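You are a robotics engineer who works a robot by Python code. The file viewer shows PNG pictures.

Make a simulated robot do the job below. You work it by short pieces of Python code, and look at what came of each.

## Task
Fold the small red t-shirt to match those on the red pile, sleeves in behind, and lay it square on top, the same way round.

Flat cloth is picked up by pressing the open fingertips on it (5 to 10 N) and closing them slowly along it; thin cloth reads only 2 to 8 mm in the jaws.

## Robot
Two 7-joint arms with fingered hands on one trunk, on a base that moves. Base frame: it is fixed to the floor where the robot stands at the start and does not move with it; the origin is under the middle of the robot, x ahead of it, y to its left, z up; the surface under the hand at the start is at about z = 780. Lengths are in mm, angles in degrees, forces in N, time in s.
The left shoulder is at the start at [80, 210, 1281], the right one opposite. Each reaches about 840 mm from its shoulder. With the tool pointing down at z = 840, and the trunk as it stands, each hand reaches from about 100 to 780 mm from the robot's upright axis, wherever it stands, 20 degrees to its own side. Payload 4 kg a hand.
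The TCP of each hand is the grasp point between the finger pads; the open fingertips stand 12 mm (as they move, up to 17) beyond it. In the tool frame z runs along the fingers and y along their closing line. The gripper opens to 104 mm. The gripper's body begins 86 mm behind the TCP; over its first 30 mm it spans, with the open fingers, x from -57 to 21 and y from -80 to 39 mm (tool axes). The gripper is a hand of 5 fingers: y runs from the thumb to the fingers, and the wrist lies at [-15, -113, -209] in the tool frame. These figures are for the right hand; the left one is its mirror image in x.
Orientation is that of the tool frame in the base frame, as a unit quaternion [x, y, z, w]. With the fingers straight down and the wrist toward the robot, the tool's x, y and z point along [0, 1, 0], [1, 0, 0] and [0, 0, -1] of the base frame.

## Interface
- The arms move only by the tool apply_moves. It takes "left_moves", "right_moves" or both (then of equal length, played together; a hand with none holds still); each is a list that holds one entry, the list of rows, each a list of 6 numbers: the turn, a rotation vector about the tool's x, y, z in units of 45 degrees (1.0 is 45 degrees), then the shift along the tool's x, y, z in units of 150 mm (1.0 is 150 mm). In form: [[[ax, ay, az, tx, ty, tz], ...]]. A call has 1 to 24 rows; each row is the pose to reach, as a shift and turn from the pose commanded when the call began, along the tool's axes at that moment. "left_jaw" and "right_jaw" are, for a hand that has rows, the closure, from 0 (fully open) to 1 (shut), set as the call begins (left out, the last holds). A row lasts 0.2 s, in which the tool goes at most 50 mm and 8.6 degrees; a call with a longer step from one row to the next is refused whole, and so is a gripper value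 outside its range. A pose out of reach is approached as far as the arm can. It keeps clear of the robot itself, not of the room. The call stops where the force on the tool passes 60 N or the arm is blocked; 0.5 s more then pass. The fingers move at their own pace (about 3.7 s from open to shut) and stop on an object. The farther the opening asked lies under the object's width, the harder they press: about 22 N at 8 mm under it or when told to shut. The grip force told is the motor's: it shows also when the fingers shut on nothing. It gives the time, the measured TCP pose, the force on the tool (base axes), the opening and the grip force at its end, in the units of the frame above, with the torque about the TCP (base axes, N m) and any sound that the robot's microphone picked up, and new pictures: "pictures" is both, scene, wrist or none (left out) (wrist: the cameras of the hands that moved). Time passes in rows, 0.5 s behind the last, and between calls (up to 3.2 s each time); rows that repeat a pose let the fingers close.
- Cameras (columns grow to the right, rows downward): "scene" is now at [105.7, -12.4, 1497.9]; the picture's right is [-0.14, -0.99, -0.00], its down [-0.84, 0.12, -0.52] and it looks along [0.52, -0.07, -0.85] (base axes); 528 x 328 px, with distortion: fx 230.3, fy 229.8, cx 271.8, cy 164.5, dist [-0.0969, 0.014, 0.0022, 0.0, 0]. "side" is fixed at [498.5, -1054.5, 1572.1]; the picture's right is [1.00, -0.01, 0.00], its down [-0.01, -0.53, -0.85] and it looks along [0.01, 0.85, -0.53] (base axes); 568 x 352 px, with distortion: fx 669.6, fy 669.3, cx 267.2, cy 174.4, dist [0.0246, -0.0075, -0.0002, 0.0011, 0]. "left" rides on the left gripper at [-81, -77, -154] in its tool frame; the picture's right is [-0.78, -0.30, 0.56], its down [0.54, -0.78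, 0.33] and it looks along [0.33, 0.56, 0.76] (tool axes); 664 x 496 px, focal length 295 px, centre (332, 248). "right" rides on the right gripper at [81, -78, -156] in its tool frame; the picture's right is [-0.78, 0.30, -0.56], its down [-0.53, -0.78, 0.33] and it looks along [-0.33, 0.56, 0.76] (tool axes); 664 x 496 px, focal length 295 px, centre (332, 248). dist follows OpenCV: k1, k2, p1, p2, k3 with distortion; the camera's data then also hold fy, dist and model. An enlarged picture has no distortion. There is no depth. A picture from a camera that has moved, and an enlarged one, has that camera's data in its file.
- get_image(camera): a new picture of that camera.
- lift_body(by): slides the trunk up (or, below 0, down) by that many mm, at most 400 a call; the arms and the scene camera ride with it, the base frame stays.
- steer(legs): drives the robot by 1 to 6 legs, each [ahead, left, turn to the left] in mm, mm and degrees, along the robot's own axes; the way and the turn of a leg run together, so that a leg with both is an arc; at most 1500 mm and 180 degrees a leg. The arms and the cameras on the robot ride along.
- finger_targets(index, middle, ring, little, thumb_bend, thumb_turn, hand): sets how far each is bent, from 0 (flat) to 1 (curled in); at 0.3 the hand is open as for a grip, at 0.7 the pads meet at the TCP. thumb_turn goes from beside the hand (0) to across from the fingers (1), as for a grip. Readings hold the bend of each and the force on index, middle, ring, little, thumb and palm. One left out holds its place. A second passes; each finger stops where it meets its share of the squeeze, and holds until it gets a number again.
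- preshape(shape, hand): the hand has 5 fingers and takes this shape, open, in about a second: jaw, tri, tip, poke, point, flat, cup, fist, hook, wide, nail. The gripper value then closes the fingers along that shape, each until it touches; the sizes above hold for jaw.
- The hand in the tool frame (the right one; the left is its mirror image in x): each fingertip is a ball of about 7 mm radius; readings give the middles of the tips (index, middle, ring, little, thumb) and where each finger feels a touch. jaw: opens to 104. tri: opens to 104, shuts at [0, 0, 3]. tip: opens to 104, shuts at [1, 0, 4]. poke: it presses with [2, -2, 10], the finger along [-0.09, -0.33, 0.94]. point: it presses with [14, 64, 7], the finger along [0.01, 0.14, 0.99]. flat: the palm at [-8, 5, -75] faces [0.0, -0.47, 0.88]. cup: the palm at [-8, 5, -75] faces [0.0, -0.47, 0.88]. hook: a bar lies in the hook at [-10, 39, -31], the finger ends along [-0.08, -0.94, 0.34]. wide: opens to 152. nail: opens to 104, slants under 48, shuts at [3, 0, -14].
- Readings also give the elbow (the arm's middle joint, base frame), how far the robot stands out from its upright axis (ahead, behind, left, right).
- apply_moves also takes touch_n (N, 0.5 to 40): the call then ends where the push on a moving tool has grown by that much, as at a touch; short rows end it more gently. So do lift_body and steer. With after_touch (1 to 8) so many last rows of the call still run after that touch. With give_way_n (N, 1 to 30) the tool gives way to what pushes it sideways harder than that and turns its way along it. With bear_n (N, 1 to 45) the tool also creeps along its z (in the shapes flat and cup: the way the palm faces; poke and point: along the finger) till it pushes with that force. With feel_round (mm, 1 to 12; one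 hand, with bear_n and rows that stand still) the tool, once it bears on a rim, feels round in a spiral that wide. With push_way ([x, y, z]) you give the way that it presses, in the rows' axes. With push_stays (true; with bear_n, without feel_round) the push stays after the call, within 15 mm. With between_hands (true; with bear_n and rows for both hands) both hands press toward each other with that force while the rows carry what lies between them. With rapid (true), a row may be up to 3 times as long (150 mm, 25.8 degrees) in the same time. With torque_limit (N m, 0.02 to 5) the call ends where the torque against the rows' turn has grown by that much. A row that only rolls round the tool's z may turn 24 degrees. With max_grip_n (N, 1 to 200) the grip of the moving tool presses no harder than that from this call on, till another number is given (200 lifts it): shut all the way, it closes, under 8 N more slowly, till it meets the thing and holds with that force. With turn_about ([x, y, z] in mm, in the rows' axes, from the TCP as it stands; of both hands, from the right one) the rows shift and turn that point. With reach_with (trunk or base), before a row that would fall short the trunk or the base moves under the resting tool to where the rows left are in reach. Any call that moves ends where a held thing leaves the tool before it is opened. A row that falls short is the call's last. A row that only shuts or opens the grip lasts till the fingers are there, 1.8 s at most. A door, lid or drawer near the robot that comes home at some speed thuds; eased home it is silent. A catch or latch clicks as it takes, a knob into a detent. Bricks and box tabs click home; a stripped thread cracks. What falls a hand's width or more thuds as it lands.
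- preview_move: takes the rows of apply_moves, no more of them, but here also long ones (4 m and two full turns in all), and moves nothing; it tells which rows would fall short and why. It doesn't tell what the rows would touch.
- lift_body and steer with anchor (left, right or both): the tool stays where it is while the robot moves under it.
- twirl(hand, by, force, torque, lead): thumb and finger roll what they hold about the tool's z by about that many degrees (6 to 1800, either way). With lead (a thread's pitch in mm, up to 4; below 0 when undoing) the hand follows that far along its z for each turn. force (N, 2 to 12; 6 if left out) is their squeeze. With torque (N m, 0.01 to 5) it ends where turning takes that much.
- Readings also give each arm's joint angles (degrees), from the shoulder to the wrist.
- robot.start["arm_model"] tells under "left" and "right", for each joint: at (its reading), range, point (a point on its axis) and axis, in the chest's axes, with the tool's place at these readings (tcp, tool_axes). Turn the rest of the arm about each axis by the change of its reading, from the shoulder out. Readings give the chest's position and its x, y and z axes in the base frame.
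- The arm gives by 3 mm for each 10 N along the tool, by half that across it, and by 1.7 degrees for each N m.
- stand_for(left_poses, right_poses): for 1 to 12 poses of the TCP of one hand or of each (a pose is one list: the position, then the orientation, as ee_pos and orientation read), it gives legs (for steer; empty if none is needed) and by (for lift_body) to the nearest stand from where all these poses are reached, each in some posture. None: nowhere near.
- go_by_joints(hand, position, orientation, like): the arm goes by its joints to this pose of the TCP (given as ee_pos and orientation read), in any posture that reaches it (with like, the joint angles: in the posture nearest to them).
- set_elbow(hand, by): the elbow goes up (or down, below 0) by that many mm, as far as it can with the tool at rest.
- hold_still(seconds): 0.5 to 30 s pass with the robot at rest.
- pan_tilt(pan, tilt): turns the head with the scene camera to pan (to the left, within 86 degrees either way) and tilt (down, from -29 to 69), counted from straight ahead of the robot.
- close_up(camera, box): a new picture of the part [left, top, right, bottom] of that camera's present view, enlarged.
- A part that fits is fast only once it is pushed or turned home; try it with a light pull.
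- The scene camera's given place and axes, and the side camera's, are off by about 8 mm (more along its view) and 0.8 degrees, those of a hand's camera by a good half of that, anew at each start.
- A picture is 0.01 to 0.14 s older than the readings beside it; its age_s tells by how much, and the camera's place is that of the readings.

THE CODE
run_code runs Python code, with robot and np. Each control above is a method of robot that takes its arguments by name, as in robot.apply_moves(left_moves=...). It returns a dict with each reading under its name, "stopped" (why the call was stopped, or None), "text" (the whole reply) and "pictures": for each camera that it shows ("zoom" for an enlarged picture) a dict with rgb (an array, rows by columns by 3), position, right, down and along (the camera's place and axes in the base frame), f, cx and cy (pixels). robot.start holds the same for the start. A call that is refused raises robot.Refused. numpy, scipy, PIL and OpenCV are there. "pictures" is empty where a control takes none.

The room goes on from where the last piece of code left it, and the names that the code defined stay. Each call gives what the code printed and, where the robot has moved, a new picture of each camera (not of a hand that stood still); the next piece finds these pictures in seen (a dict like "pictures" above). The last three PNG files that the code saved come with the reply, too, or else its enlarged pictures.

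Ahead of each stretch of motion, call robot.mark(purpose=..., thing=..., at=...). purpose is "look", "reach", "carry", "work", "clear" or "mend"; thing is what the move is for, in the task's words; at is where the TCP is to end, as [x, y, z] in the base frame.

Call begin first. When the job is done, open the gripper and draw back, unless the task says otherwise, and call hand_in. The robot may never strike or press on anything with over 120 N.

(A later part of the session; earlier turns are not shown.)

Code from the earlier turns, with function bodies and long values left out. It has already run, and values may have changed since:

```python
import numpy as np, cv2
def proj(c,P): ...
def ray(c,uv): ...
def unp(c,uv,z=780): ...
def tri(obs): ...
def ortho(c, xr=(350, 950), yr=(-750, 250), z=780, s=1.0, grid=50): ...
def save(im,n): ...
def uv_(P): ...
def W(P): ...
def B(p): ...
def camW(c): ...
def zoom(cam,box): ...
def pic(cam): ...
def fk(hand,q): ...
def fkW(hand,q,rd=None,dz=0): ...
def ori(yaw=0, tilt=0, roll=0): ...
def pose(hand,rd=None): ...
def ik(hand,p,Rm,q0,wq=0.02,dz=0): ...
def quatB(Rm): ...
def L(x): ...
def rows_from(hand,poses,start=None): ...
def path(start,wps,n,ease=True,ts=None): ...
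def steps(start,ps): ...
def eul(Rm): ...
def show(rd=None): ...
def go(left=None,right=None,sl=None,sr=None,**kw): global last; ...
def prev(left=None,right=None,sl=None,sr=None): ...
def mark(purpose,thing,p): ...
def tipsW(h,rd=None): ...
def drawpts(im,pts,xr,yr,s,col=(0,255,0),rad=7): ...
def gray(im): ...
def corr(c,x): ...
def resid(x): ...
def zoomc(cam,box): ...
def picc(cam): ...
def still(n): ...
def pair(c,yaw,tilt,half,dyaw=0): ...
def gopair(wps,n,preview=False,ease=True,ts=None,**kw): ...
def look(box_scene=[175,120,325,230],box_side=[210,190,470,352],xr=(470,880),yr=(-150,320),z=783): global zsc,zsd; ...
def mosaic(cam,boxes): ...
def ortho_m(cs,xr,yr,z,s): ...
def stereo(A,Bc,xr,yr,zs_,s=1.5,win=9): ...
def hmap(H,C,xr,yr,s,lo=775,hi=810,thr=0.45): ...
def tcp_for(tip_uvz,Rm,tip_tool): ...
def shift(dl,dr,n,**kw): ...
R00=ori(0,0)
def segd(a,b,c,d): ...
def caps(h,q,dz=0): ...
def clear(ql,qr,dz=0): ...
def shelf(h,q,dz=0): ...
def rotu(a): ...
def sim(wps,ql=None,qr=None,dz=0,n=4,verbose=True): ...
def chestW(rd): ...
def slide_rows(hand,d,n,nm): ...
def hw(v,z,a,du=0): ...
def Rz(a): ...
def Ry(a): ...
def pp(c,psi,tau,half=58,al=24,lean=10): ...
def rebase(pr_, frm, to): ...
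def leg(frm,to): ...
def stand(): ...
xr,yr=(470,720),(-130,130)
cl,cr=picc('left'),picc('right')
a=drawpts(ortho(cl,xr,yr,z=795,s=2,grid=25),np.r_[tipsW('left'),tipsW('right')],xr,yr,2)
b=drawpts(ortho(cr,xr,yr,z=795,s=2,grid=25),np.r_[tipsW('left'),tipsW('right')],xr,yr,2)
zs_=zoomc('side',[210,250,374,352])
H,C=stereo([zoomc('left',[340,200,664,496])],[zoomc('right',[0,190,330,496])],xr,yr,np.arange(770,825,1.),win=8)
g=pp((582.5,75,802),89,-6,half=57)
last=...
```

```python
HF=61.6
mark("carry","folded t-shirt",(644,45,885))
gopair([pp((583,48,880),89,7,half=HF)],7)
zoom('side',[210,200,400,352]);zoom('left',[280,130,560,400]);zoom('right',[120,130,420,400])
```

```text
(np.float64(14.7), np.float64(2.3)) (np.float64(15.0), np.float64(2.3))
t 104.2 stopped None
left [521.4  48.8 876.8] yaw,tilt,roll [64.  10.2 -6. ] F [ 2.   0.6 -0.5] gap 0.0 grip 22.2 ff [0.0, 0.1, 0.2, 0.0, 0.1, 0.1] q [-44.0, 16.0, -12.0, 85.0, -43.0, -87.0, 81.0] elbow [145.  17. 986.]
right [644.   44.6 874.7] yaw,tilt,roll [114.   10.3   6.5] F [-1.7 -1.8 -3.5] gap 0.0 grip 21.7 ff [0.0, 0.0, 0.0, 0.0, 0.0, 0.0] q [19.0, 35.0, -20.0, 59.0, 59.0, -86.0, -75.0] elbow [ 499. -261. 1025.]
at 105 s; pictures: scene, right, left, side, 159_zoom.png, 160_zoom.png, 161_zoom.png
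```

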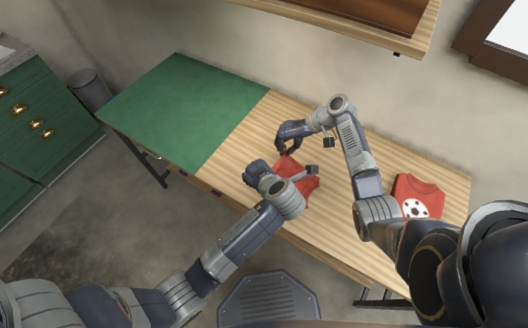

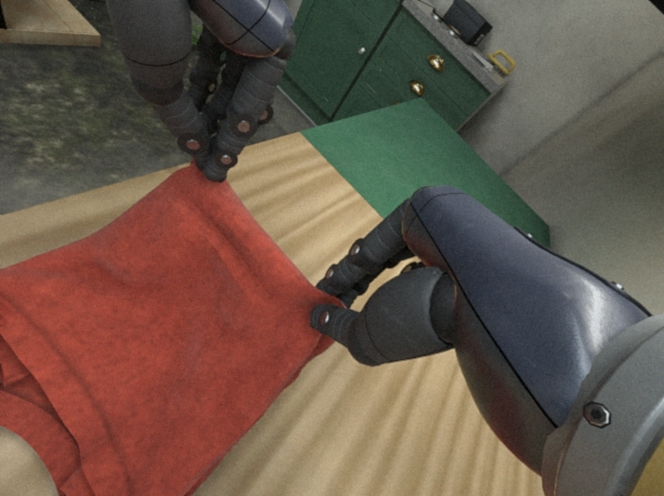

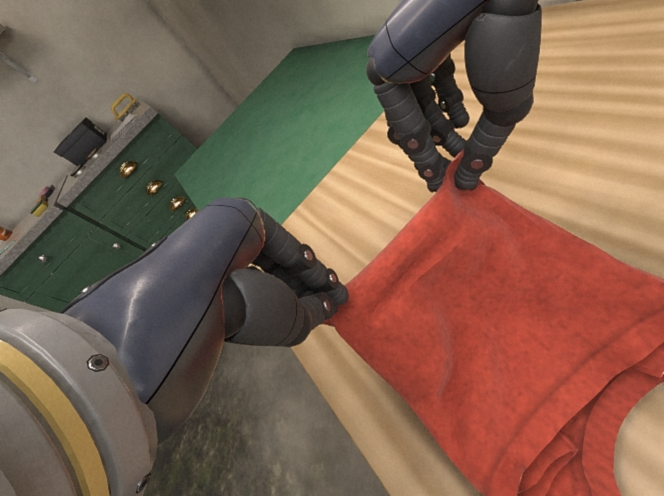

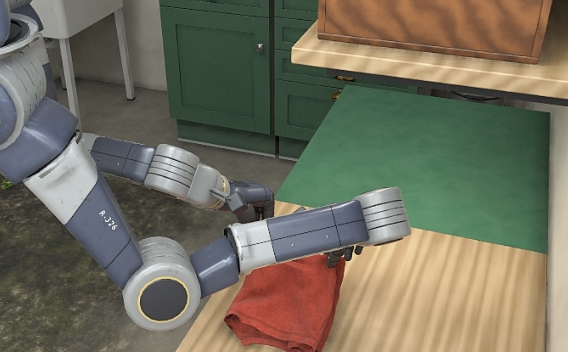

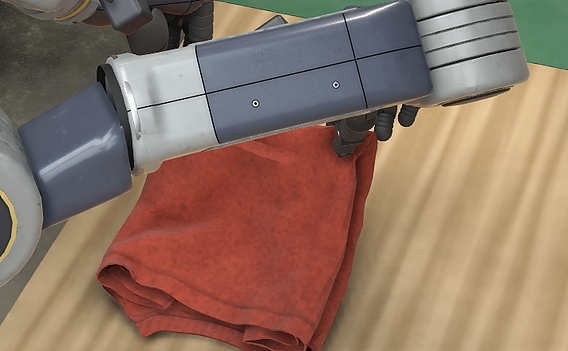

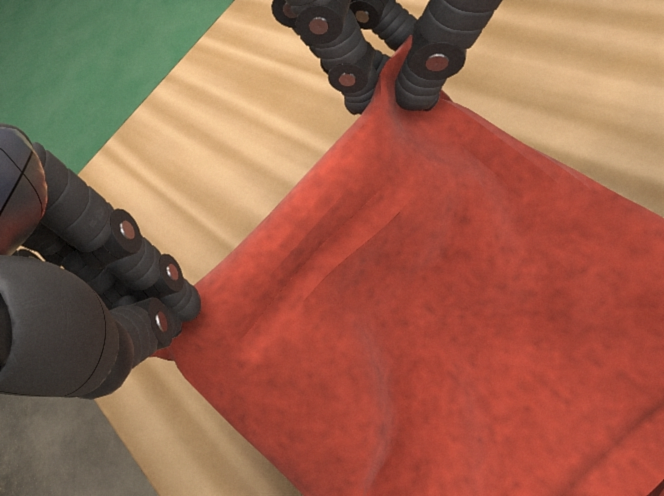

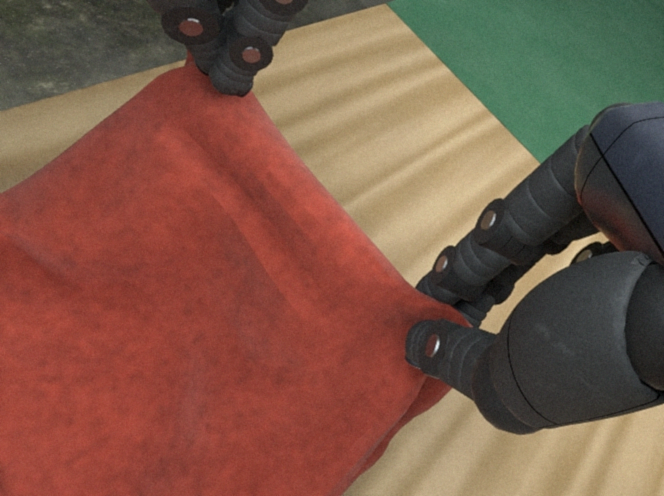

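```python
w=[pp((585,25,965),88,19,half=HF),pp((590,22,1015),82,25,half=HF),pp((608,65,1032),58,30,half=HF),pp((615,130,1035),38.7,32,half=HF)]
mark("carry","folded t-shirt",w[-1][1][0])
gopair(w,20,preview=True)
gopair(w,20)
```

```text
(np.float64(24.9), np.float64(4.8)) (np.float64(25.0), np.float64(4.8))
every row is in reach
left fingertips at the last pose, as now bent (base frame): [[604.0, -48.0, 1032.0], [607.0, -29.0, 1034.0], [605.0, -12.0, 1037.0], [601.0, 3.0, 1049.0], [602.0, -39.0, 1034.0]]
right fingertips at the last pose, as now bent (base frame): [[640.0, -148.0, 1034.0], [650.0, -159.0, 1034.0], [658.0, -177.0, 1037.0], [664.0, -191.0, 1050.0], [632.0, -162.0, 1027.0]]
(np.float64(24.9), np.float64(4.8)) (np.float64(25.0), np.float64(4.8))
t 109.6 stopped None
left [ 575.4  178.7 1035. ] yaw,tilt,roll [13.3 33.3  4.6] F [-0.  -1.3  1.7] gap 0.0 grip 2.6 ff [0.0, 0.0, 0.0, 0.0, 0.0, 0.1] q [-10.0, 14.0, -8.0, 105.0, 9.0, -49.0, -11.0] elbow [131.  48. 985.]
right [ 653.    82.7 1035.9] yaw,tilt,roll [64.2 33.3 -4.7] F [-0.7 -3.3 -2.1] gap 0.0 grip 21.7 ff [0.0, 0.0, 0.0, 0.1, 0.0, 0.0] q [9.0, 13.0, -14.0, 108.0, 24.0, -52.0, -24.0] elbow [ 390. -290.  984.]
at 110 s; pictures: scene, right, left, side
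```

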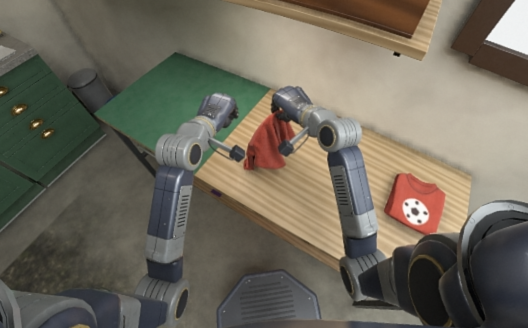

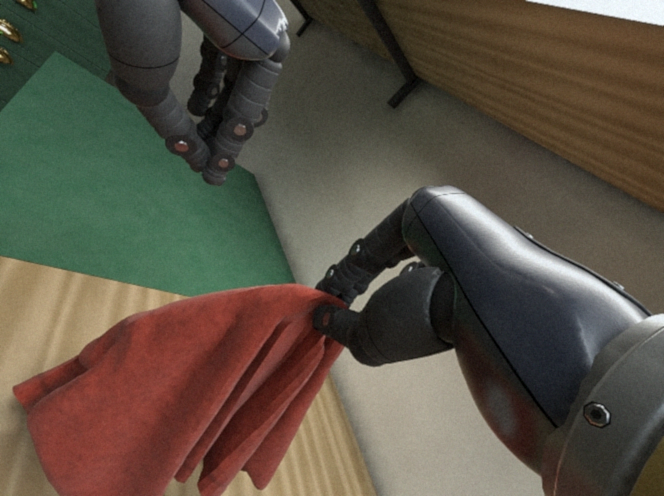

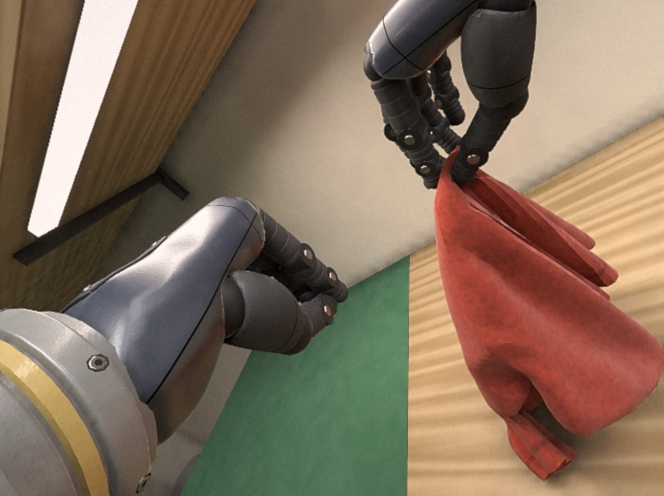

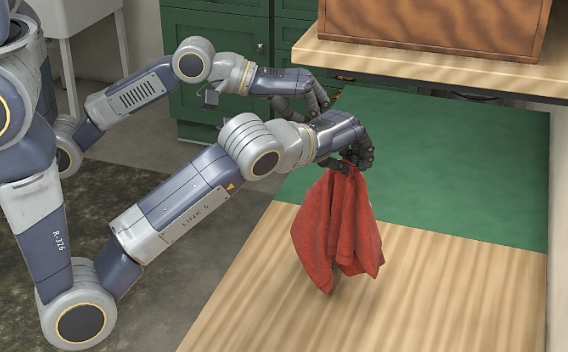

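```python
print(last['text'])
h1=zoomc('side',[250,140,430,310]); h2=zoomc('left',[380,130,664,496]); h3=zoomc('scene',[220,90,320,185])
```

```text
t: 109.6
left_ee_pos: [601.2, -39.4, 1035.0]
left_orientation: [0.728, 0.621, 0.217, 0.19]
left_contact_force: [-0.5, -1.2, 1.7]
left_torque: [0.19, 0.34, 0.31]
left_finger_gap: 0.0
left_grasp_force: 2.6
left_shape: jaw
left_bend: [0.69, 0.71, 0.71, 0.71, 0.73, 1.0]
left_finger forces: [0.0, 0.0, 0.0, 0.0, 0.0, 0.1]
left_fingertips: [[-7.7, 3.7, 5.3], [11.9, 3.3, 4.0], [28.0, 3.5, 0.3], [43.1, 5.5, -12.3], [2.1, -1.1, 0.0]]
left_joint angles: [-9.6, 14.5, -8.0, 105.1, 8.9, -49.3, -11.0]
left_elbow: [140.0, -2.0, 985.0]
right_ee_pos: [639.3, -156.8, 1035.9]
right_orientation: [0.369, 0.883, 0.247, 0.15]
right_contact_force: [-1.8, -2.8, -2.1]
right_torque: [0.67, -0.58, 0.14]
right_finger_gap: 0.0
right_grasp_force: 21.7
right_shape: jaw
right_bend: [0.67, 0.7, 0.71, 0.72, 0.67, 1.0]
right_finger forces: [0.0, 0.0, 0.0, 0.1, 0.0, 0.0]
right_fingertips: [[6.2, 4.6, 5.4], [-7.7, 4.0, 6.4], [-27.9, 0.3, 0.9], [-42.2, 2.5, -12.6], [1.2, -11.1, 3.3]]
right_joint angles: [9.0, 12.7, -14.5, 107.5, 24.0, -51.9, -23.8]
right_elbow: [260.0, -410.0, 984.0]
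left joints allow a turn about the tool's z of: [220.0, -210.0]
right joints allow a turn about the tool's z of: [240.0, -220.0]
trunk travel left (down, up): [-656.0, 184.0]
robot x, y, heading: [69.3, -236.4, 17.7]
stands out: [590.0, 270.0, 280.0, 280.0]
chest position: [75.9, -236.1, 1280.5]
chest axes: [[0.9527, 0.3038, -0.0021], [-0.3038, 0.9527, 0.0003], [0.0021, 0.0004, 1.0]]
head pan, tilt: [-8.2, 58.3]
at 112 s; pictures: 166_zoom.png, 167_zoom.png, 168_zoom.png
```

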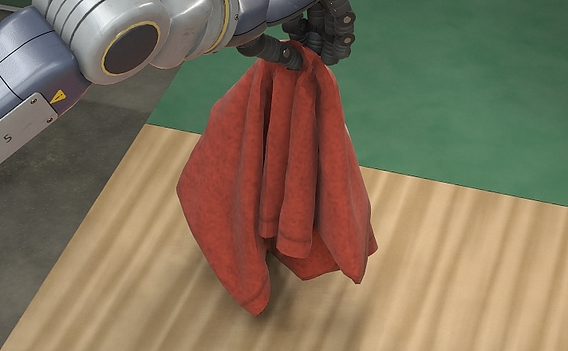

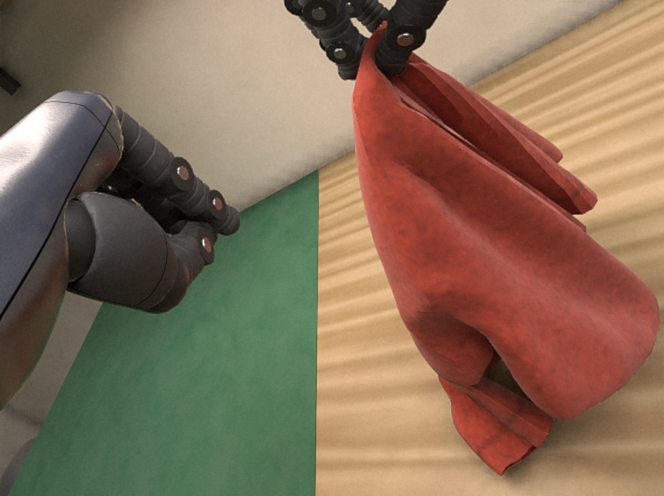

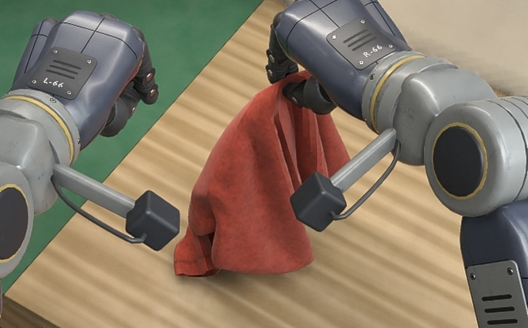

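```python
h4=zoomc('right',[0,230,360,496]); h5=zoomc('left',[470,340,630,490]); h6=zoomc('left',[410,130,630,320])
```

```text
at 112 s; pictures: 169_zoom.png, 170_zoom.png, 171_zoom.png
```

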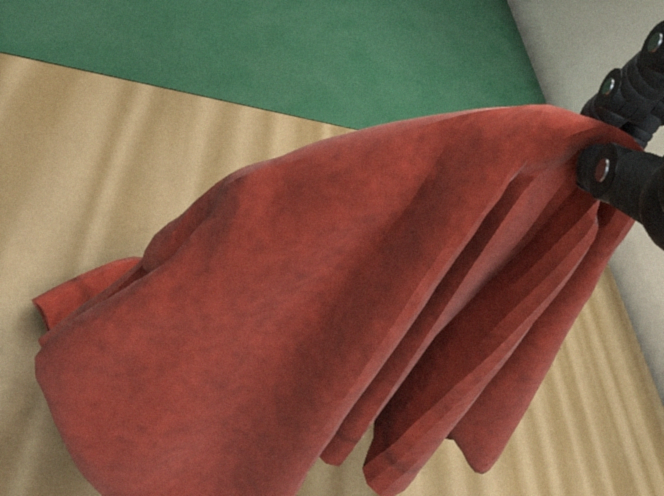

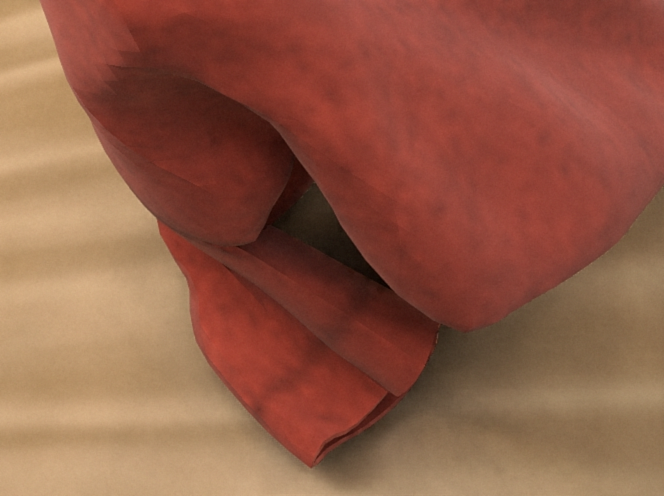

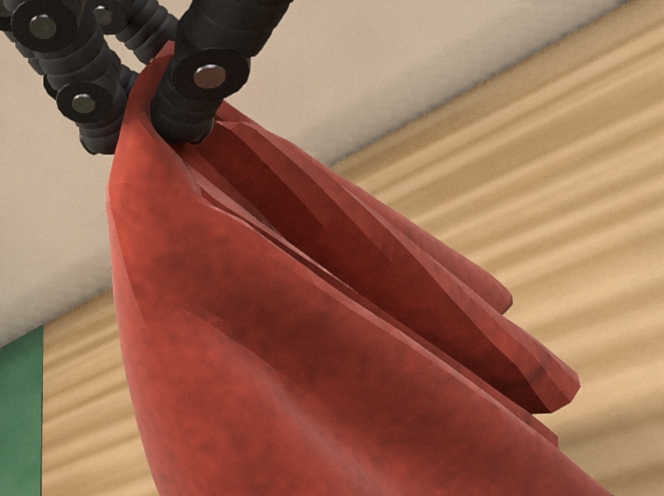

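```python
print('cuff tip',tri([(h5,(313,466)),(h3,(175,276)),(h4,(33,302))]))
print('lobe a',tri([(h2,(560,418)),(h3,(222,272))]), tri([(h2,(560,418)),(h1,(178,190))]), tri([(h2,(560,418)),(h4,(37,360))]))
print('lobe b',tri([(h1,(256,315)),(h3,(311,264))]), tri([(h1,(256,315)),(h2,(655,345))]))
print('hem far fold',tri([(h1,(296,256)),(h2,(592,205)),(h4,(385,492))]))
print('shoulder',tri([(h1,(358,283)),(h2,(560,156)),(h4,(483,472))]))
z_=zoomc('side',[290,235,380,305]); z_=zoomc('scene',[238,135,298,178])
```

```text
cuff tip (array([558.49458238, 161.1427427 , 779.3862406 ]), [array([2.3, 8.8]), array([ 1. , -0.8]), array([ 2.1, -1. ])])
lobe a (array([580.25842035, 114.48505097, 797.15538672]), [array([0.7, 2.5]), array([ 0.8, -1. ])]) (array([553.46940437, 101.63897554, 859.38469889]), [array([2.9, 2.3]), array([ 1.3, -0.7])]) (array([551.4920704 , 100.33989002, 862.95724689]), [array([4.9, 3.2]), array([ 7.1, -5.5])])
lobe b (array([639.88133625,  41.72425643, 792.33873635]), [array([-2. ,  1.6]), array([-0.4, -2. ])]) (array([632.20014332,  57.51646544, 774.43895003]), [array([-6.5,  3.6]), array([-13.1,  -7.8])])
hem far fold (array([668.29476316,  40.68983677, 862.17254024]), [array([-4.2,  3.4]), array([-2.4, -1.6]), array([ 5.3, -8.4])])
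shoulder (array([722.18567752,  37.22563477, 855.5463299 ]), [array([-1. ,  0.8]), array([0.5, 0.8]), array([ 2.8, -2.7])])
at 112 s; pictures: 172_zoom.png, 173_zoom.png
```

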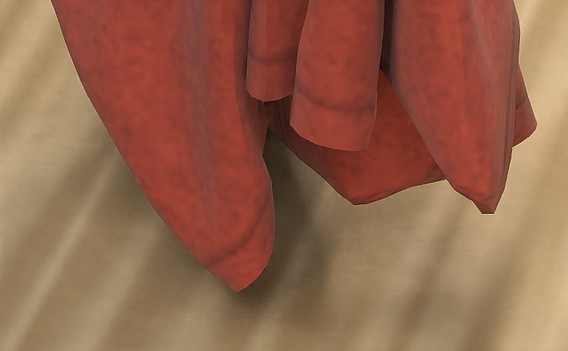

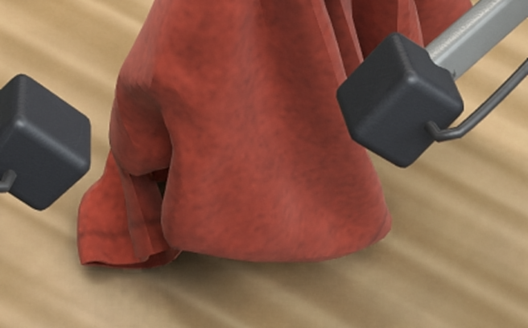

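```python
pr0,Rr0=pose('right'); pl0,Rl0=pose('left')
pr=path(pose('right'),[((625,78,1090),Rr0),((560,65,1122),Ry(-0)@Rr0)],10)
pl=path(pose('left'),[((565,245,1020),ori(10,28)),((560,285,980),ori(5,15))],10)
print(steps(pose('left'),pl),steps(pose('right'),pr)); prev(pl,pr); _=sim(list(zip(pl,pr))[4::5],n=3)
mark("mend","t-shirt",(560,65,1122))
go(pl,pr,left_jaw=0.55)
```

```text
(np.float64(15.7), np.float64(3.2)) (np.float64(15.9), np.float64(0.0))
every row is in reach
left fingertips at the last pose, as now bent (base frame): [[625.0, 55.0, 977.0], [631.0, 76.0, 978.0], [636.0, 91.0, 981.0], [638.0, 106.0, 993.0], [625.0, 66.0, 984.0]]
right fingertips at the last pose, as now bent (base frame): [[547.0, -132.0, 1120.0], [557.0, -142.0, 1120.0], [566.0, -161.0, 1123.0], [571.0, -174.0, 1136.0], [540.0, -146.0, 1113.0]]
L [  0  22  -4  96  28 -58 -26] 0 R [  6  17 -15 117  18 -63 -14] 0 clear (66, 'cam', 'cam') shelf 185 86
L [  5  32  -4  81  30 -69 -33] 0 R [  1  15 -19 128   8 -72  -5] 0 clear (126, 'cam', 'fing') shelf 212 89
t 114.9 stopped None
left [560.4 284.2 980.1] yaw,tilt,roll [ 4.8 14.9 -0. ] F [0.1 0.3 1.7] gap 46.6 grip 0.0 ff [0.1, 0.0, 0.1, 0.1, 0.0, 0.0] q [5.0, 32.0, -5.0, 82.0, 31.0, -69.0, -33.0] elbow [ 185.  118. 1015.]
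right [ 560.1   65.5 1121.7] yaw,tilt,roll [64.2 33.3 -4.7] F [ 1.5 -0.9 -1.8] gap 0.0 grip 21.7 ff [0.0, 0.0, 0.0, 0.1, 0.0, 0.0] q [0.0, 15.0, -19.0, 129.0, 8.0, -72.0, -5.0] elbow [ 397. -277.  986.]
at 115 s; pictures: scene, right, left, side
```

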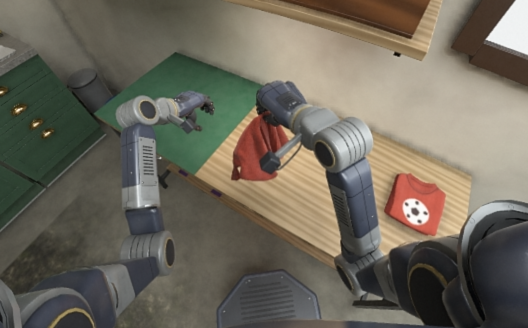

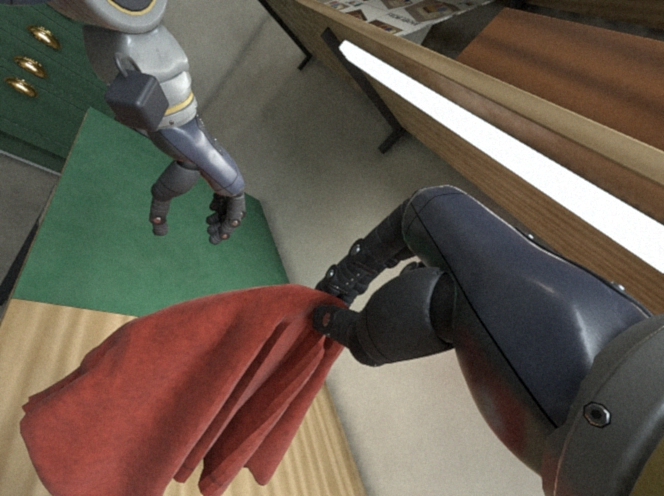

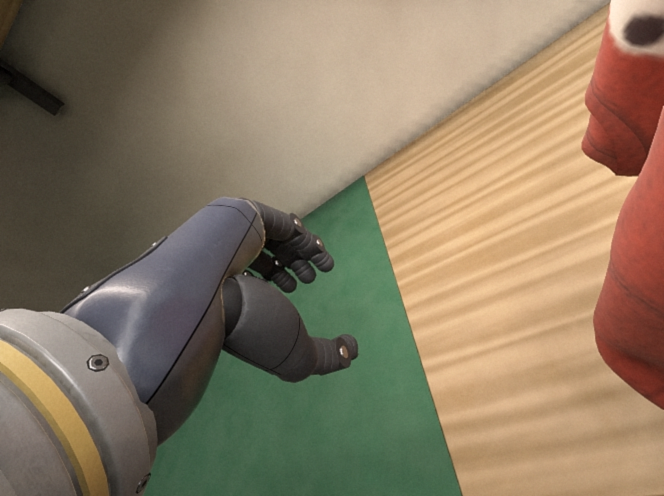

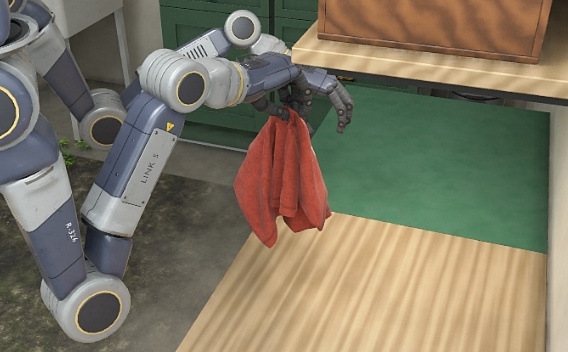

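```python
pr0,Rr0=pose('right')
pr=path(pose('right'),[((605,50,1045),Rr0),((665,25,1003),Rr0)],11)
pl=path(pose('left'),[((535,235,915),ori(0,6)),((525,165,860),ori(0,0))],11)
print(steps(pose('left'),pl),steps(pose('right'),pr)); _=sim(list(zip(pl,pr))[2::4],n=3)
mark("mend","sleeve of the t-shirt",(525,165,860))
go(pl,pr,left_jaw=0.6)
```

```text
(np.float64(19.2), np.float64(2.2)) (np.float64(18.2), np.float64(0.0))
L [  5  29  -6  82  30 -71 -35] 0 R [  4   8 -17 125  12 -63 -12] 0 clear (128, 'cam', 'fing') shelf 234 113
L [  1  23  -9  83  24 -70 -31] 0 R [ 10   3 -12 117  26 -53 -28] 0 clear (141, 'cam', 'fing') shelf 261 138
L [ -4  18 -12  84  18 -68 -24] 0 R [ 15   5  -8 109  38 -52 -41] 0 clear (131, 'cam', 'cam') shelf 274 145
t 118.4 stopped None
left [524.9 165.1 859.7] yaw,tilt,roll [ 0.4 -0.   0. ] F [2.5 0.4 3.1] gap 41.8 grip 0.0 ff [0.0, 0.0, 0.1, 0.1, 0.1, 0.1] q [-3.0, 18.0, -12.0, 84.0, 18.0, -68.0, -24.0] elbow [142.  65. 989.]
right [ 664.7   24.3 1003.5] yaw,tilt,roll [64.2 33.3 -4.7] F [-1.4 -0.9 -0.3] gap 0.0 grip 22.3 ff [0.1, 0.0, 0.0, 0.0, 0.1, 0.0] q [15.0, 4.0, -8.0, 109.0, 38.0, -52.0, -41.0] elbow [ 350. -310.  980.]
at 119 s; pictures: scene, right, left, side
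```

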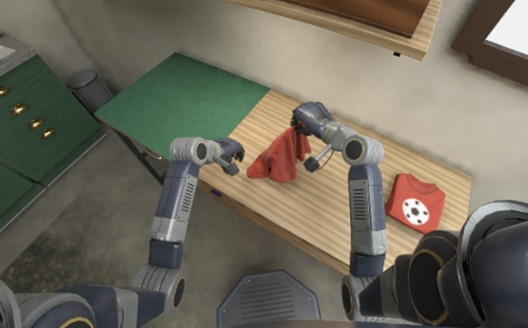

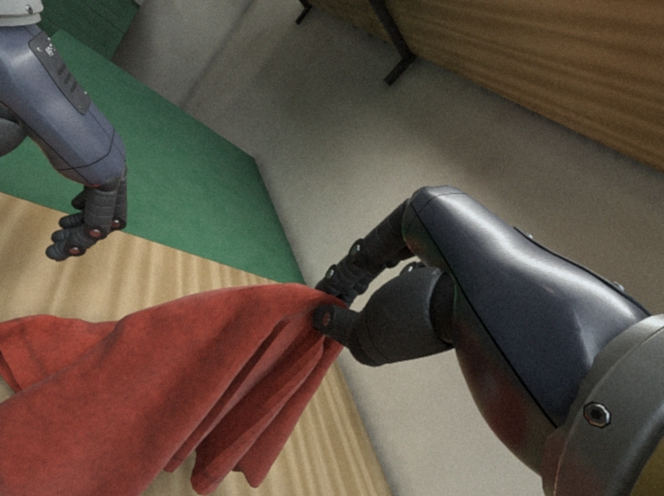

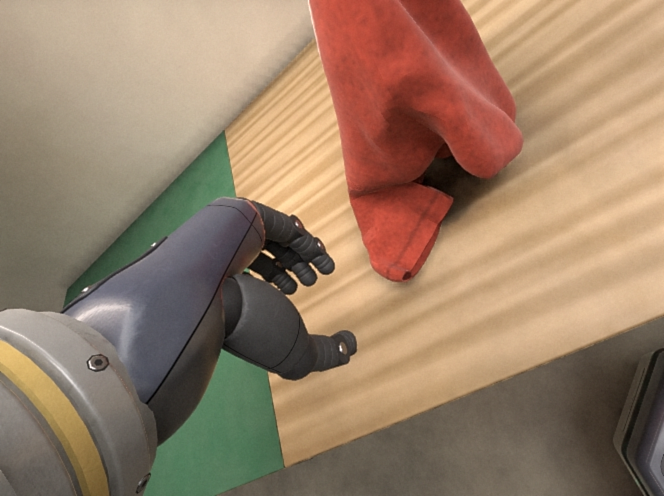

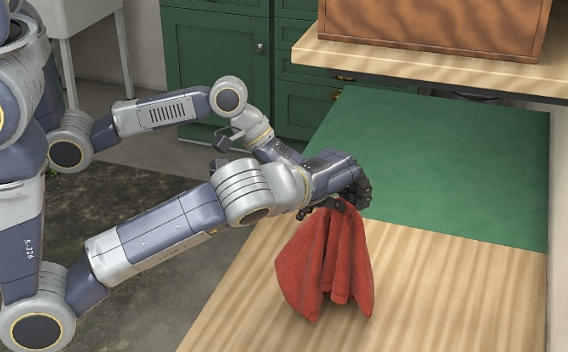

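```python
h2=zoomc('left',[320,130,540,295]); h3=zoomc('scene',[238,135,308,190])
save(h2['rgb'],'a.png'); save(h3['rgb'],'b.png')
xr,yr=(480,660),(20,200)
save(np.hstack([ortho(h2,xr,yr,z=782,s=3,grid=25),ortho(h3,xr,yr,z=782,s=3,grid=25)]),'c.png')
```

```text
at 119 s; pictures: a.png, b.png, c.png
```

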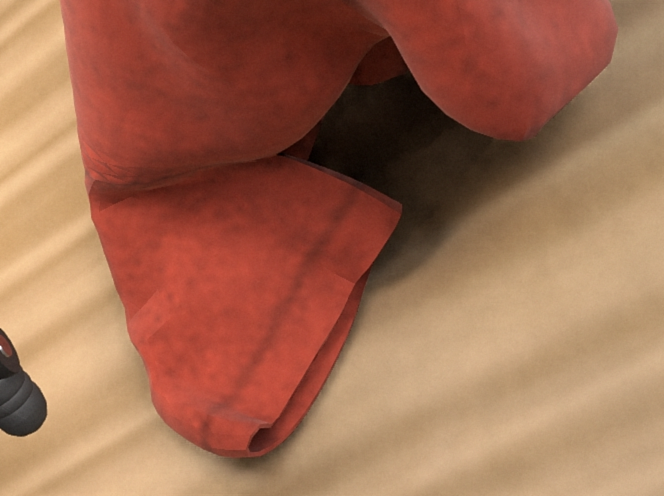

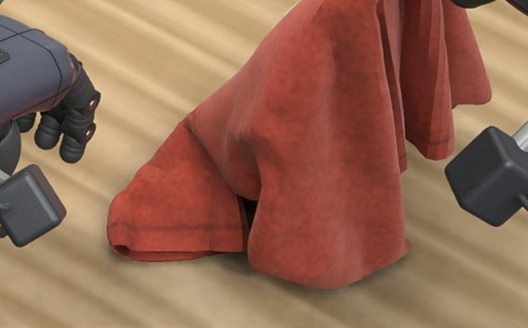

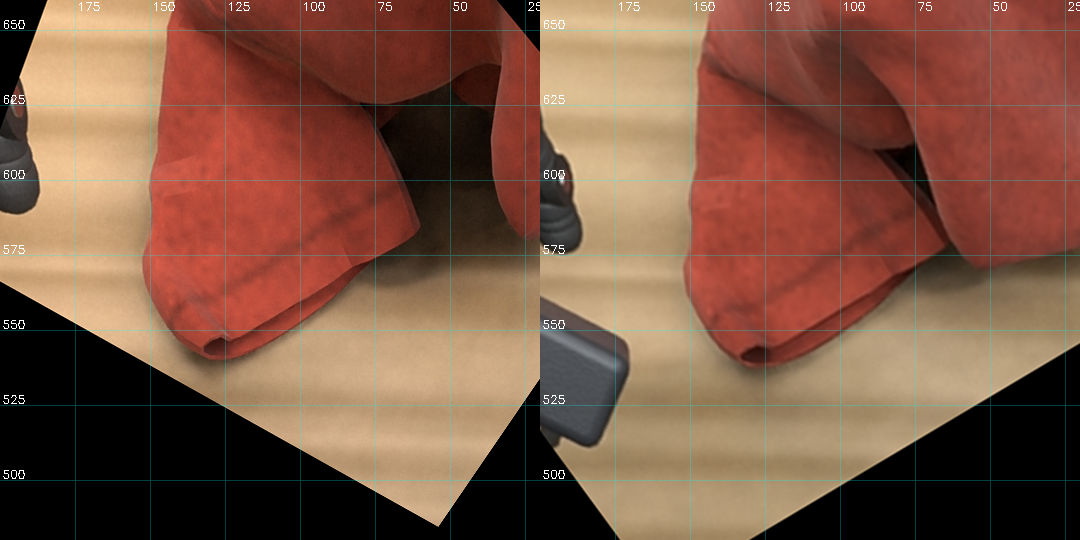

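```python
mark("mend","sleeve of the t-shirt",(569,120,794))
go(left=path(pose('left'),[((560,126,835),R00),((569,120,797),R00)],6),left_jaw=0.64)
last=robot.apply_moves(left_moves=still(5),bear_n=8); show()
last=robot.apply_moves(left_moves=still(10),bear_n=8,left_jaw=1); show()
print(last['left_fingertips'])
zoom('left',[260,200,460,350])
```

```text
t 120.4 stopped None
left [569.8 119.8 797.3] yaw,tilt,roll [-0.2 -0.1 -0.1] F [0.5 0.8 4.2] gap 37.8 grip 0.0 ff [0.1, 0.0, 0.0, 0.0, 0.0, 0.0] q [-11.0, 21.0, -15.0, 68.0, 16.0, -53.0, -17.0] elbow [162.  66. 994.]
right [ 664.8   24.2 1003.5] yaw,tilt,roll [64.2 33.3 -4.7] F [-0.9 -0.5 -0.3] gap 0.0 grip 21.6 ff [0.0, 0.1, 0.1, 0.1, 0.0, 0.0] q [15.0, 4.0, -8.0, 109.0, 38.0, -52.0, -41.0] elbow [ 350. -310.  980.]
t 121.8 stopped None
left [569.8 119.9 795.3] yaw,tilt,roll [-0.1  0.3 -0.1] F [1.2 0.6 8. ] gap 37.4 grip 0.1 ff [0.0, 0.0, 0.0, 0.1, 0.0, 0.0] q [-11.0, 21.0, -15.0, 68.0, 16.0, -52.0, -18.0] elbow [161.  65. 994.]
right [ 664.6   24.2 1003.5] yaw,tilt,roll [64.2 33.3 -4.7] F [-0.8 -0.3 -0.4] gap 0.0 grip 21.6 ff [0.0, 0.0, 0.0, 0.0, 0.0, 0.1] q [15.0, 4.0, -8.0, 109.0, 38.0, -52.0, -41.0] elbow [ 350. -310.  980.]
t 125.9 stopped None
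left [569.4 120.6 795.4] yaw,tilt,roll [-0.1  0.1 -0.1] F [0.7 0.9 8. ] gap 0.0 grip 22.0 ff [0.0, 0.0, 0.0, 0.0, 0.1, 0.1] q [-11.0, 21.0, -15.0, 68.0, 16.0, -52.0, -18.0] elbow [162.  66. 994.]
right [ 664.5   24.2 1003.6] yaw,tilt,roll [64.2 33.3 -4.7] F [-1.  -0.5 -0.4] gap 0.0 grip 21.5 ff [0.0, 0.1, 0.0, 0.1, 0.0, 0.0] q [15.0, 4.0, -8.0, 109.0, 38.0, -52.0, -41.0] elbow [ 350. -310.  980.]
[[-7.1, 3.8, 5.2], [13.6, -0.6, 4.2], [27.8, 0.3, -0.5], [42.4, 1.0, -11.8], [0.8, -6.9, 4.1]]
at 126 s; pictures: scene, left, side, 184_zoom.png
```

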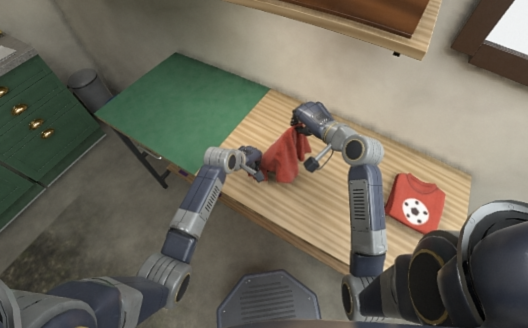

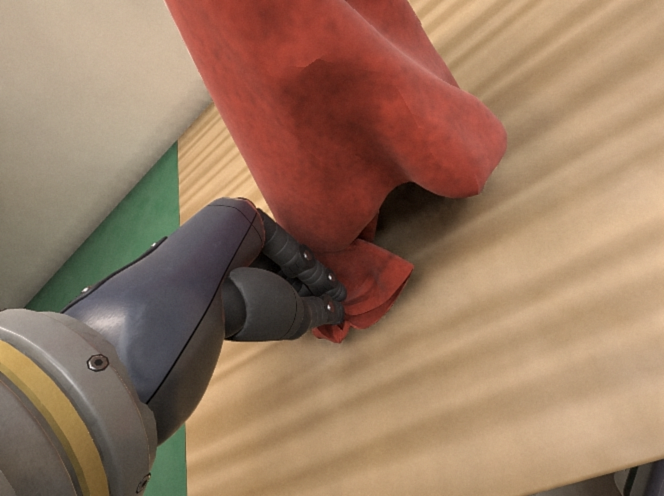

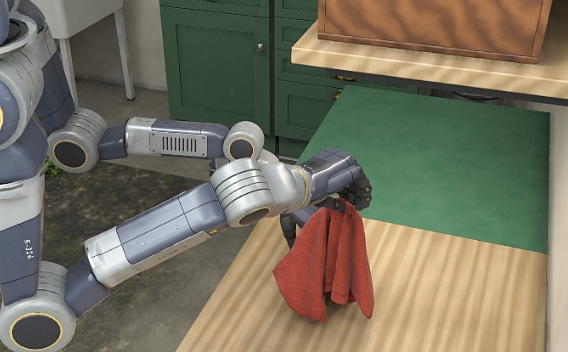

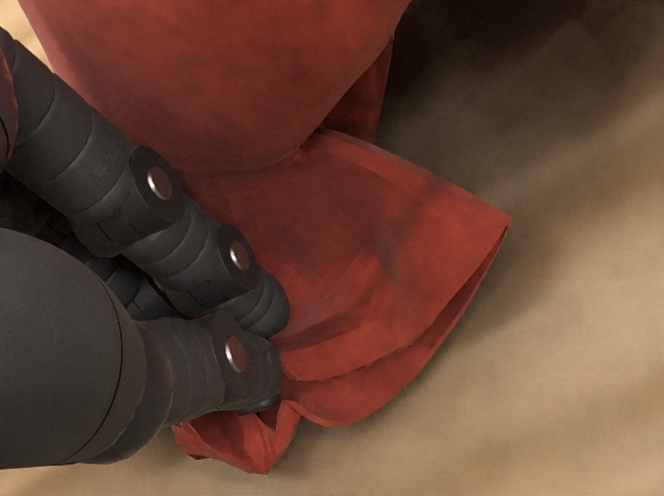

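```python
pr0,Rr0=pose('right')
pl=path(pose('left'),[((535,105,880),ori(5,5)),((512,60,980),ori(12,14)),((510,15,1045),ori(18,20))],13)
pr=path(pose('right'),[((690,5,1015),Rr0),((735,-40,1032),Rz(4)@Rr0),((772,-80,1045),Rz(8)@Rr0)],13)
print(steps(pose('left'),pl),steps(pose('right'),pr),[round(np.linalg.norm(a[0]-b[0])) for a,b in zip(pl,pr)]); _=sim(list(zip(pl,pr))[4::4],n=3); prev(pl,pr)
mark("mend","t-shirt",(510,15,1045))
go(pl,pr)
```

```text
(np.float64(27.8), np.float64(2.9)) (np.float64(15.0), np.float64(1.2)) [246, 244, 243, 243, 245, 248, 253, 258, 262, 267, 271, 275, 279]
L [-11  12 -14  94   8 -64  -7] 0 R [ 21  11  -4 106  46 -61 -48] 0 clear (111, 'cam', 'cam') shelf 272 120
L [-18   9 -18 114  -6 -72  10] 0 R [ 28  19   0  99  56 -73 -56] 0 clear (140, 'cam', 'cam') shelf 232 117
L [-27  15 -24 119 -21 -82  26] 0 R [ 33  26   2  92  61 -80 -61] 0 clear (115, 'cam', 'upper') shelf 186 118
every row is in reach
left fingertips at the last pose, as now bent (base frame): [[486.0, -177.0, 1040.0], [483.0, -156.0, 1039.0], [483.0, -141.0, 1043.0], [480.0, -126.0, 1055.0], [476.0, -168.0, 1037.0]]
right fingertips at the last pose, as now bent (base frame): [[692.0, -343.0, 1043.0], [703.0, -352.0, 1042.0], [714.0, -369.0, 1046.0], [721.0, -381.0, 1059.0], [687.0, -358.0, 1036.0]]
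t 129.5 stopped None
left [ 510.2   15.  1042.6] yaw,tilt,roll [17.9 19.8 -0. ] F [2.9 0.3 1.7] gap 0.0 grip 21.8 ff [0.0, 0.0, 0.0, 0.1, 0.0, 0.0] q [-27.0, 14.0, -24.0, 120.0, -22.0, -82.0, 26.0] elbow [135.  38. 985.]
right [ 772.6  -80.8 1044.1] yaw,tilt,roll [71.9 33.  -4.6] F [-0.7  0.6 -1.2] gap 0.0 grip 22.4 ff [0.0, 0.0, 0.0, 0.0, 0.1, 0.0] q [34.0, 25.0, 0.0, 93.0, 61.0, -80.0, -60.0] elbow [ 457. -300. 1001.]
at 130 s; pictures: scene, right, left, side
```

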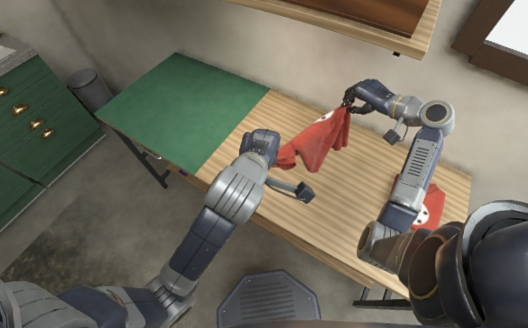

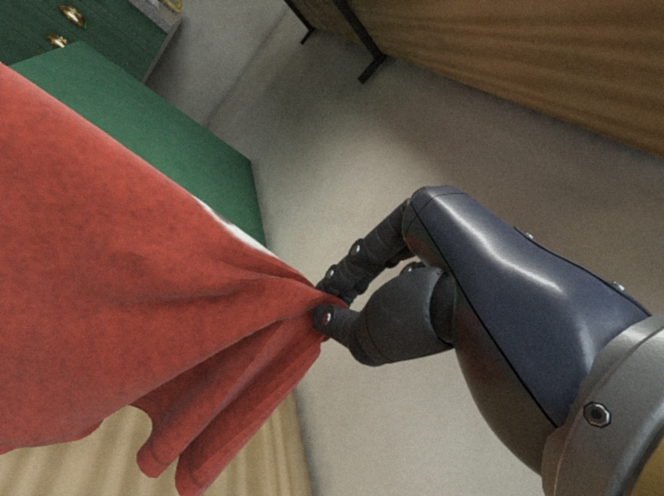

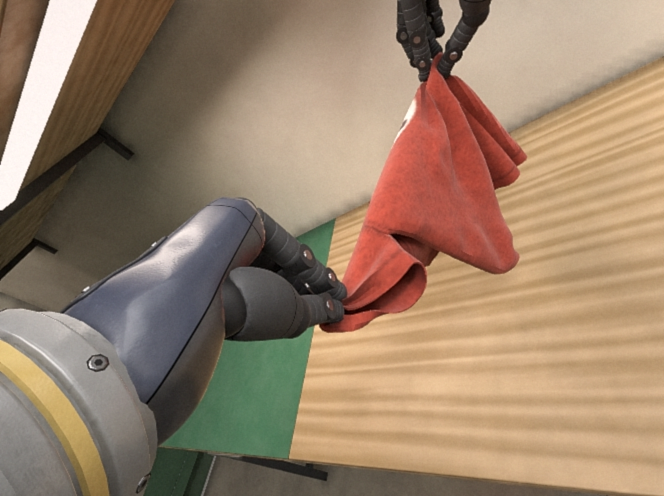

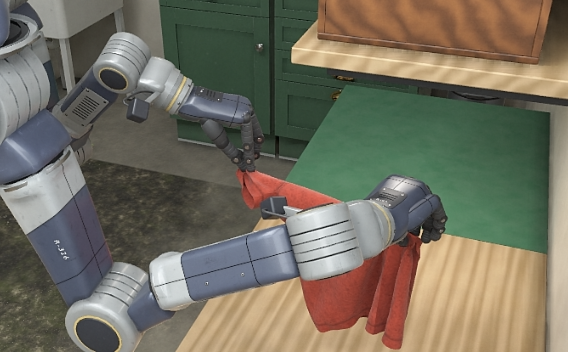

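```python
h2=zoomc('left',[300,50,560,340]); h3=zoomc('scene',[262,95,362,185]); h1=zoomc('side',[225,150,455,352])
```

```text
at 130 s; pictures: 189_zoom.png, 190_zoom.png, 191_zoom.png
```

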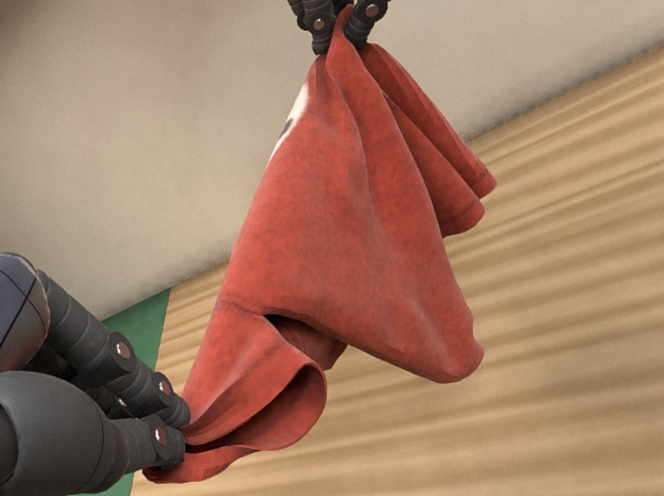

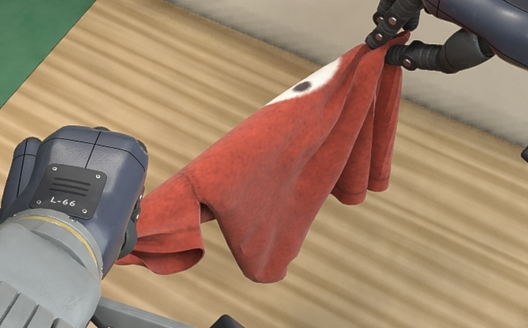

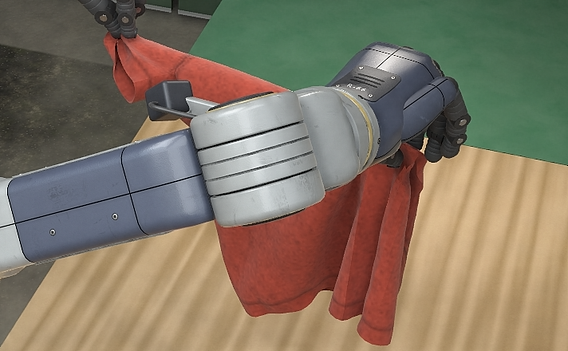

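```python
print('hem corner',tri([(h2,(452,381)),(h3,(258,281)),(h1,(249,313))]))
print('armpit',tri([(h2,(263,314)),(h3,(200,203))]))
print('hem F',tri([(h2,(493,186)),(h3,(380,188)),(h1,(380,344))]))
pr0,Rr0=pose('right'); pl0,Rl0=pose('left')
d=np.array([np.cos(np.radians(76)),np.sin(np.radians(76)),0])
def dl(s_,z,k=0): return ((np.r_[(pl0+d*s_)[:2],z]+[-k*.4,k*.2,0],Rl0),(np.r_[(pr0+d*s_)[:2],z+4]+[-k,0,0],Rr0))
w=[dl(70,985,6),dl(160,895,16),dl(235,825,25)]
print([np.round(x[0]) for x in w[-1]]); _=sim(w,n=3); _=gopair(w,15,preview=True)
```

```text
hem corner (array([659.94691665, -55.8811914 , 806.87496907]), [array([7.6, 1.7]), array([-2.1, -1.7]), array([ 2.1, -2. ])])
armpit (array([ 565.84786236,  -20.74638375, 1027.67781804]), [array([-0.1,  0.2]), array([ 0.2, -0. ])])
hem F (array([ 780.5007025 , -121.61707613,  869.98996559]), [array([-2.1,  2.4]), array([ 1.6, -4.3]), array([-4.2,  2.8])])
[array([557., 248., 825.]), array([804., 147., 829.])]
L [-17   7 -18 112 -12 -64  15] 0 R [ 27  25  -3  82  59 -65 -65] 0 clear (137, 'cam', 'upper') shelf 229 152
L [ -7   7 -11  94   4 -44  -4] 0 R [ 16  29  -4  58  67 -46 -79] 0 clear (188, 'cam', 'cam') shelf 303 236
L [  1  14 -10  72  23 -31 -24] 0 R [   5   43    5   23   86  -36 -109] 0 clear (184, 'cam', 'cam') shelf 355 201
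(np.float64(26.9), np.float64(0.0)) (np.float64(26.3), np.float64(0.0))
every row is in reach
left fingertips at the last pose, as now bent (base frame): [[614.0, 25.0, 823.0], [611.0, 45.0, 822.0], [611.0, 60.0, 826.0], [608.0, 75.0, 838.0], [606.0, 33.0, 821.0]]
right fingertips at the last pose, as now bent (base frame): [[803.0, -141.0, 828.0], [814.0, -150.0, 828.0], [826.0, -167.0, 832.0], [832.0, -179.0, 845.0], [799.0, -155.0, 822.0]]
at 130 s; pictures: scene, side
```

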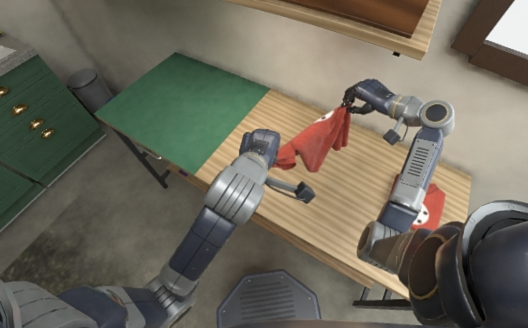

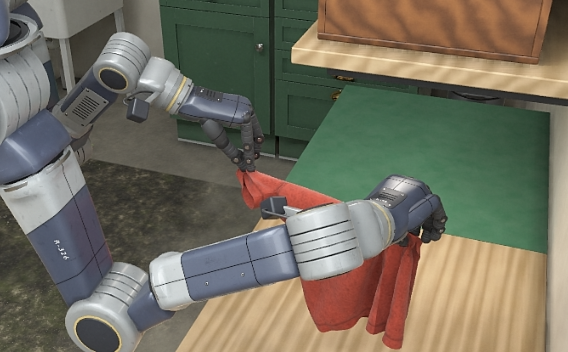

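```python
w=[dl(70,992,6),dl(155,902,16),dl(228,828,25)]
mark("mend","t-shirt",w[-1][1][0])
gopair(w,15)
cs=picc('scene'); zsd=zoomc('side',[230,190,470,352]); zsc=zoomc('scene',[215,105,345,215])
xr,yr=(480,880),(-160,280)
save(ortho(zsc,xr,yr,z=783,s=2),'a.png'); save(zsd['rgb'],'b.png'); save(ortho(picc('left'),xr,yr,z=783,s=2),'c.png')
```

```text
(np.float64(26.5), np.float64(0.0)) (np.float64(26.0), np.float64(0.0))
t 134.1 stopped None
left [555.6 241.2 829.1] yaw,tilt,roll [18.1 19.8  0.1] F [ 0.  -0.9  2.5] gap 0.0 grip 22.0 ff [0.0, 0.0, 0.1, 0.0, 0.0, 0.0] q [-0.0, 12.0, -9.0, 75.0, 21.0, -32.0, -22.0] elbow [119.  50. 983.]
right [802.1 142.4 833.1] yaw,tilt,roll [72.1 33.3 -4.6] F [ 0.1 -0.5 -2. ] gap 0.0 grip 22.2 ff [0.0, 0.0, 0.1, 0.0, 0.1, 0.0] q [6.0, 40.0, 2.0, 28.0, 85.0, -36.0, -105.0] elbow [ 497. -211. 1039.]
at 135 s; pictures: scene, right, left, side, a.png, b.png, c.png
```

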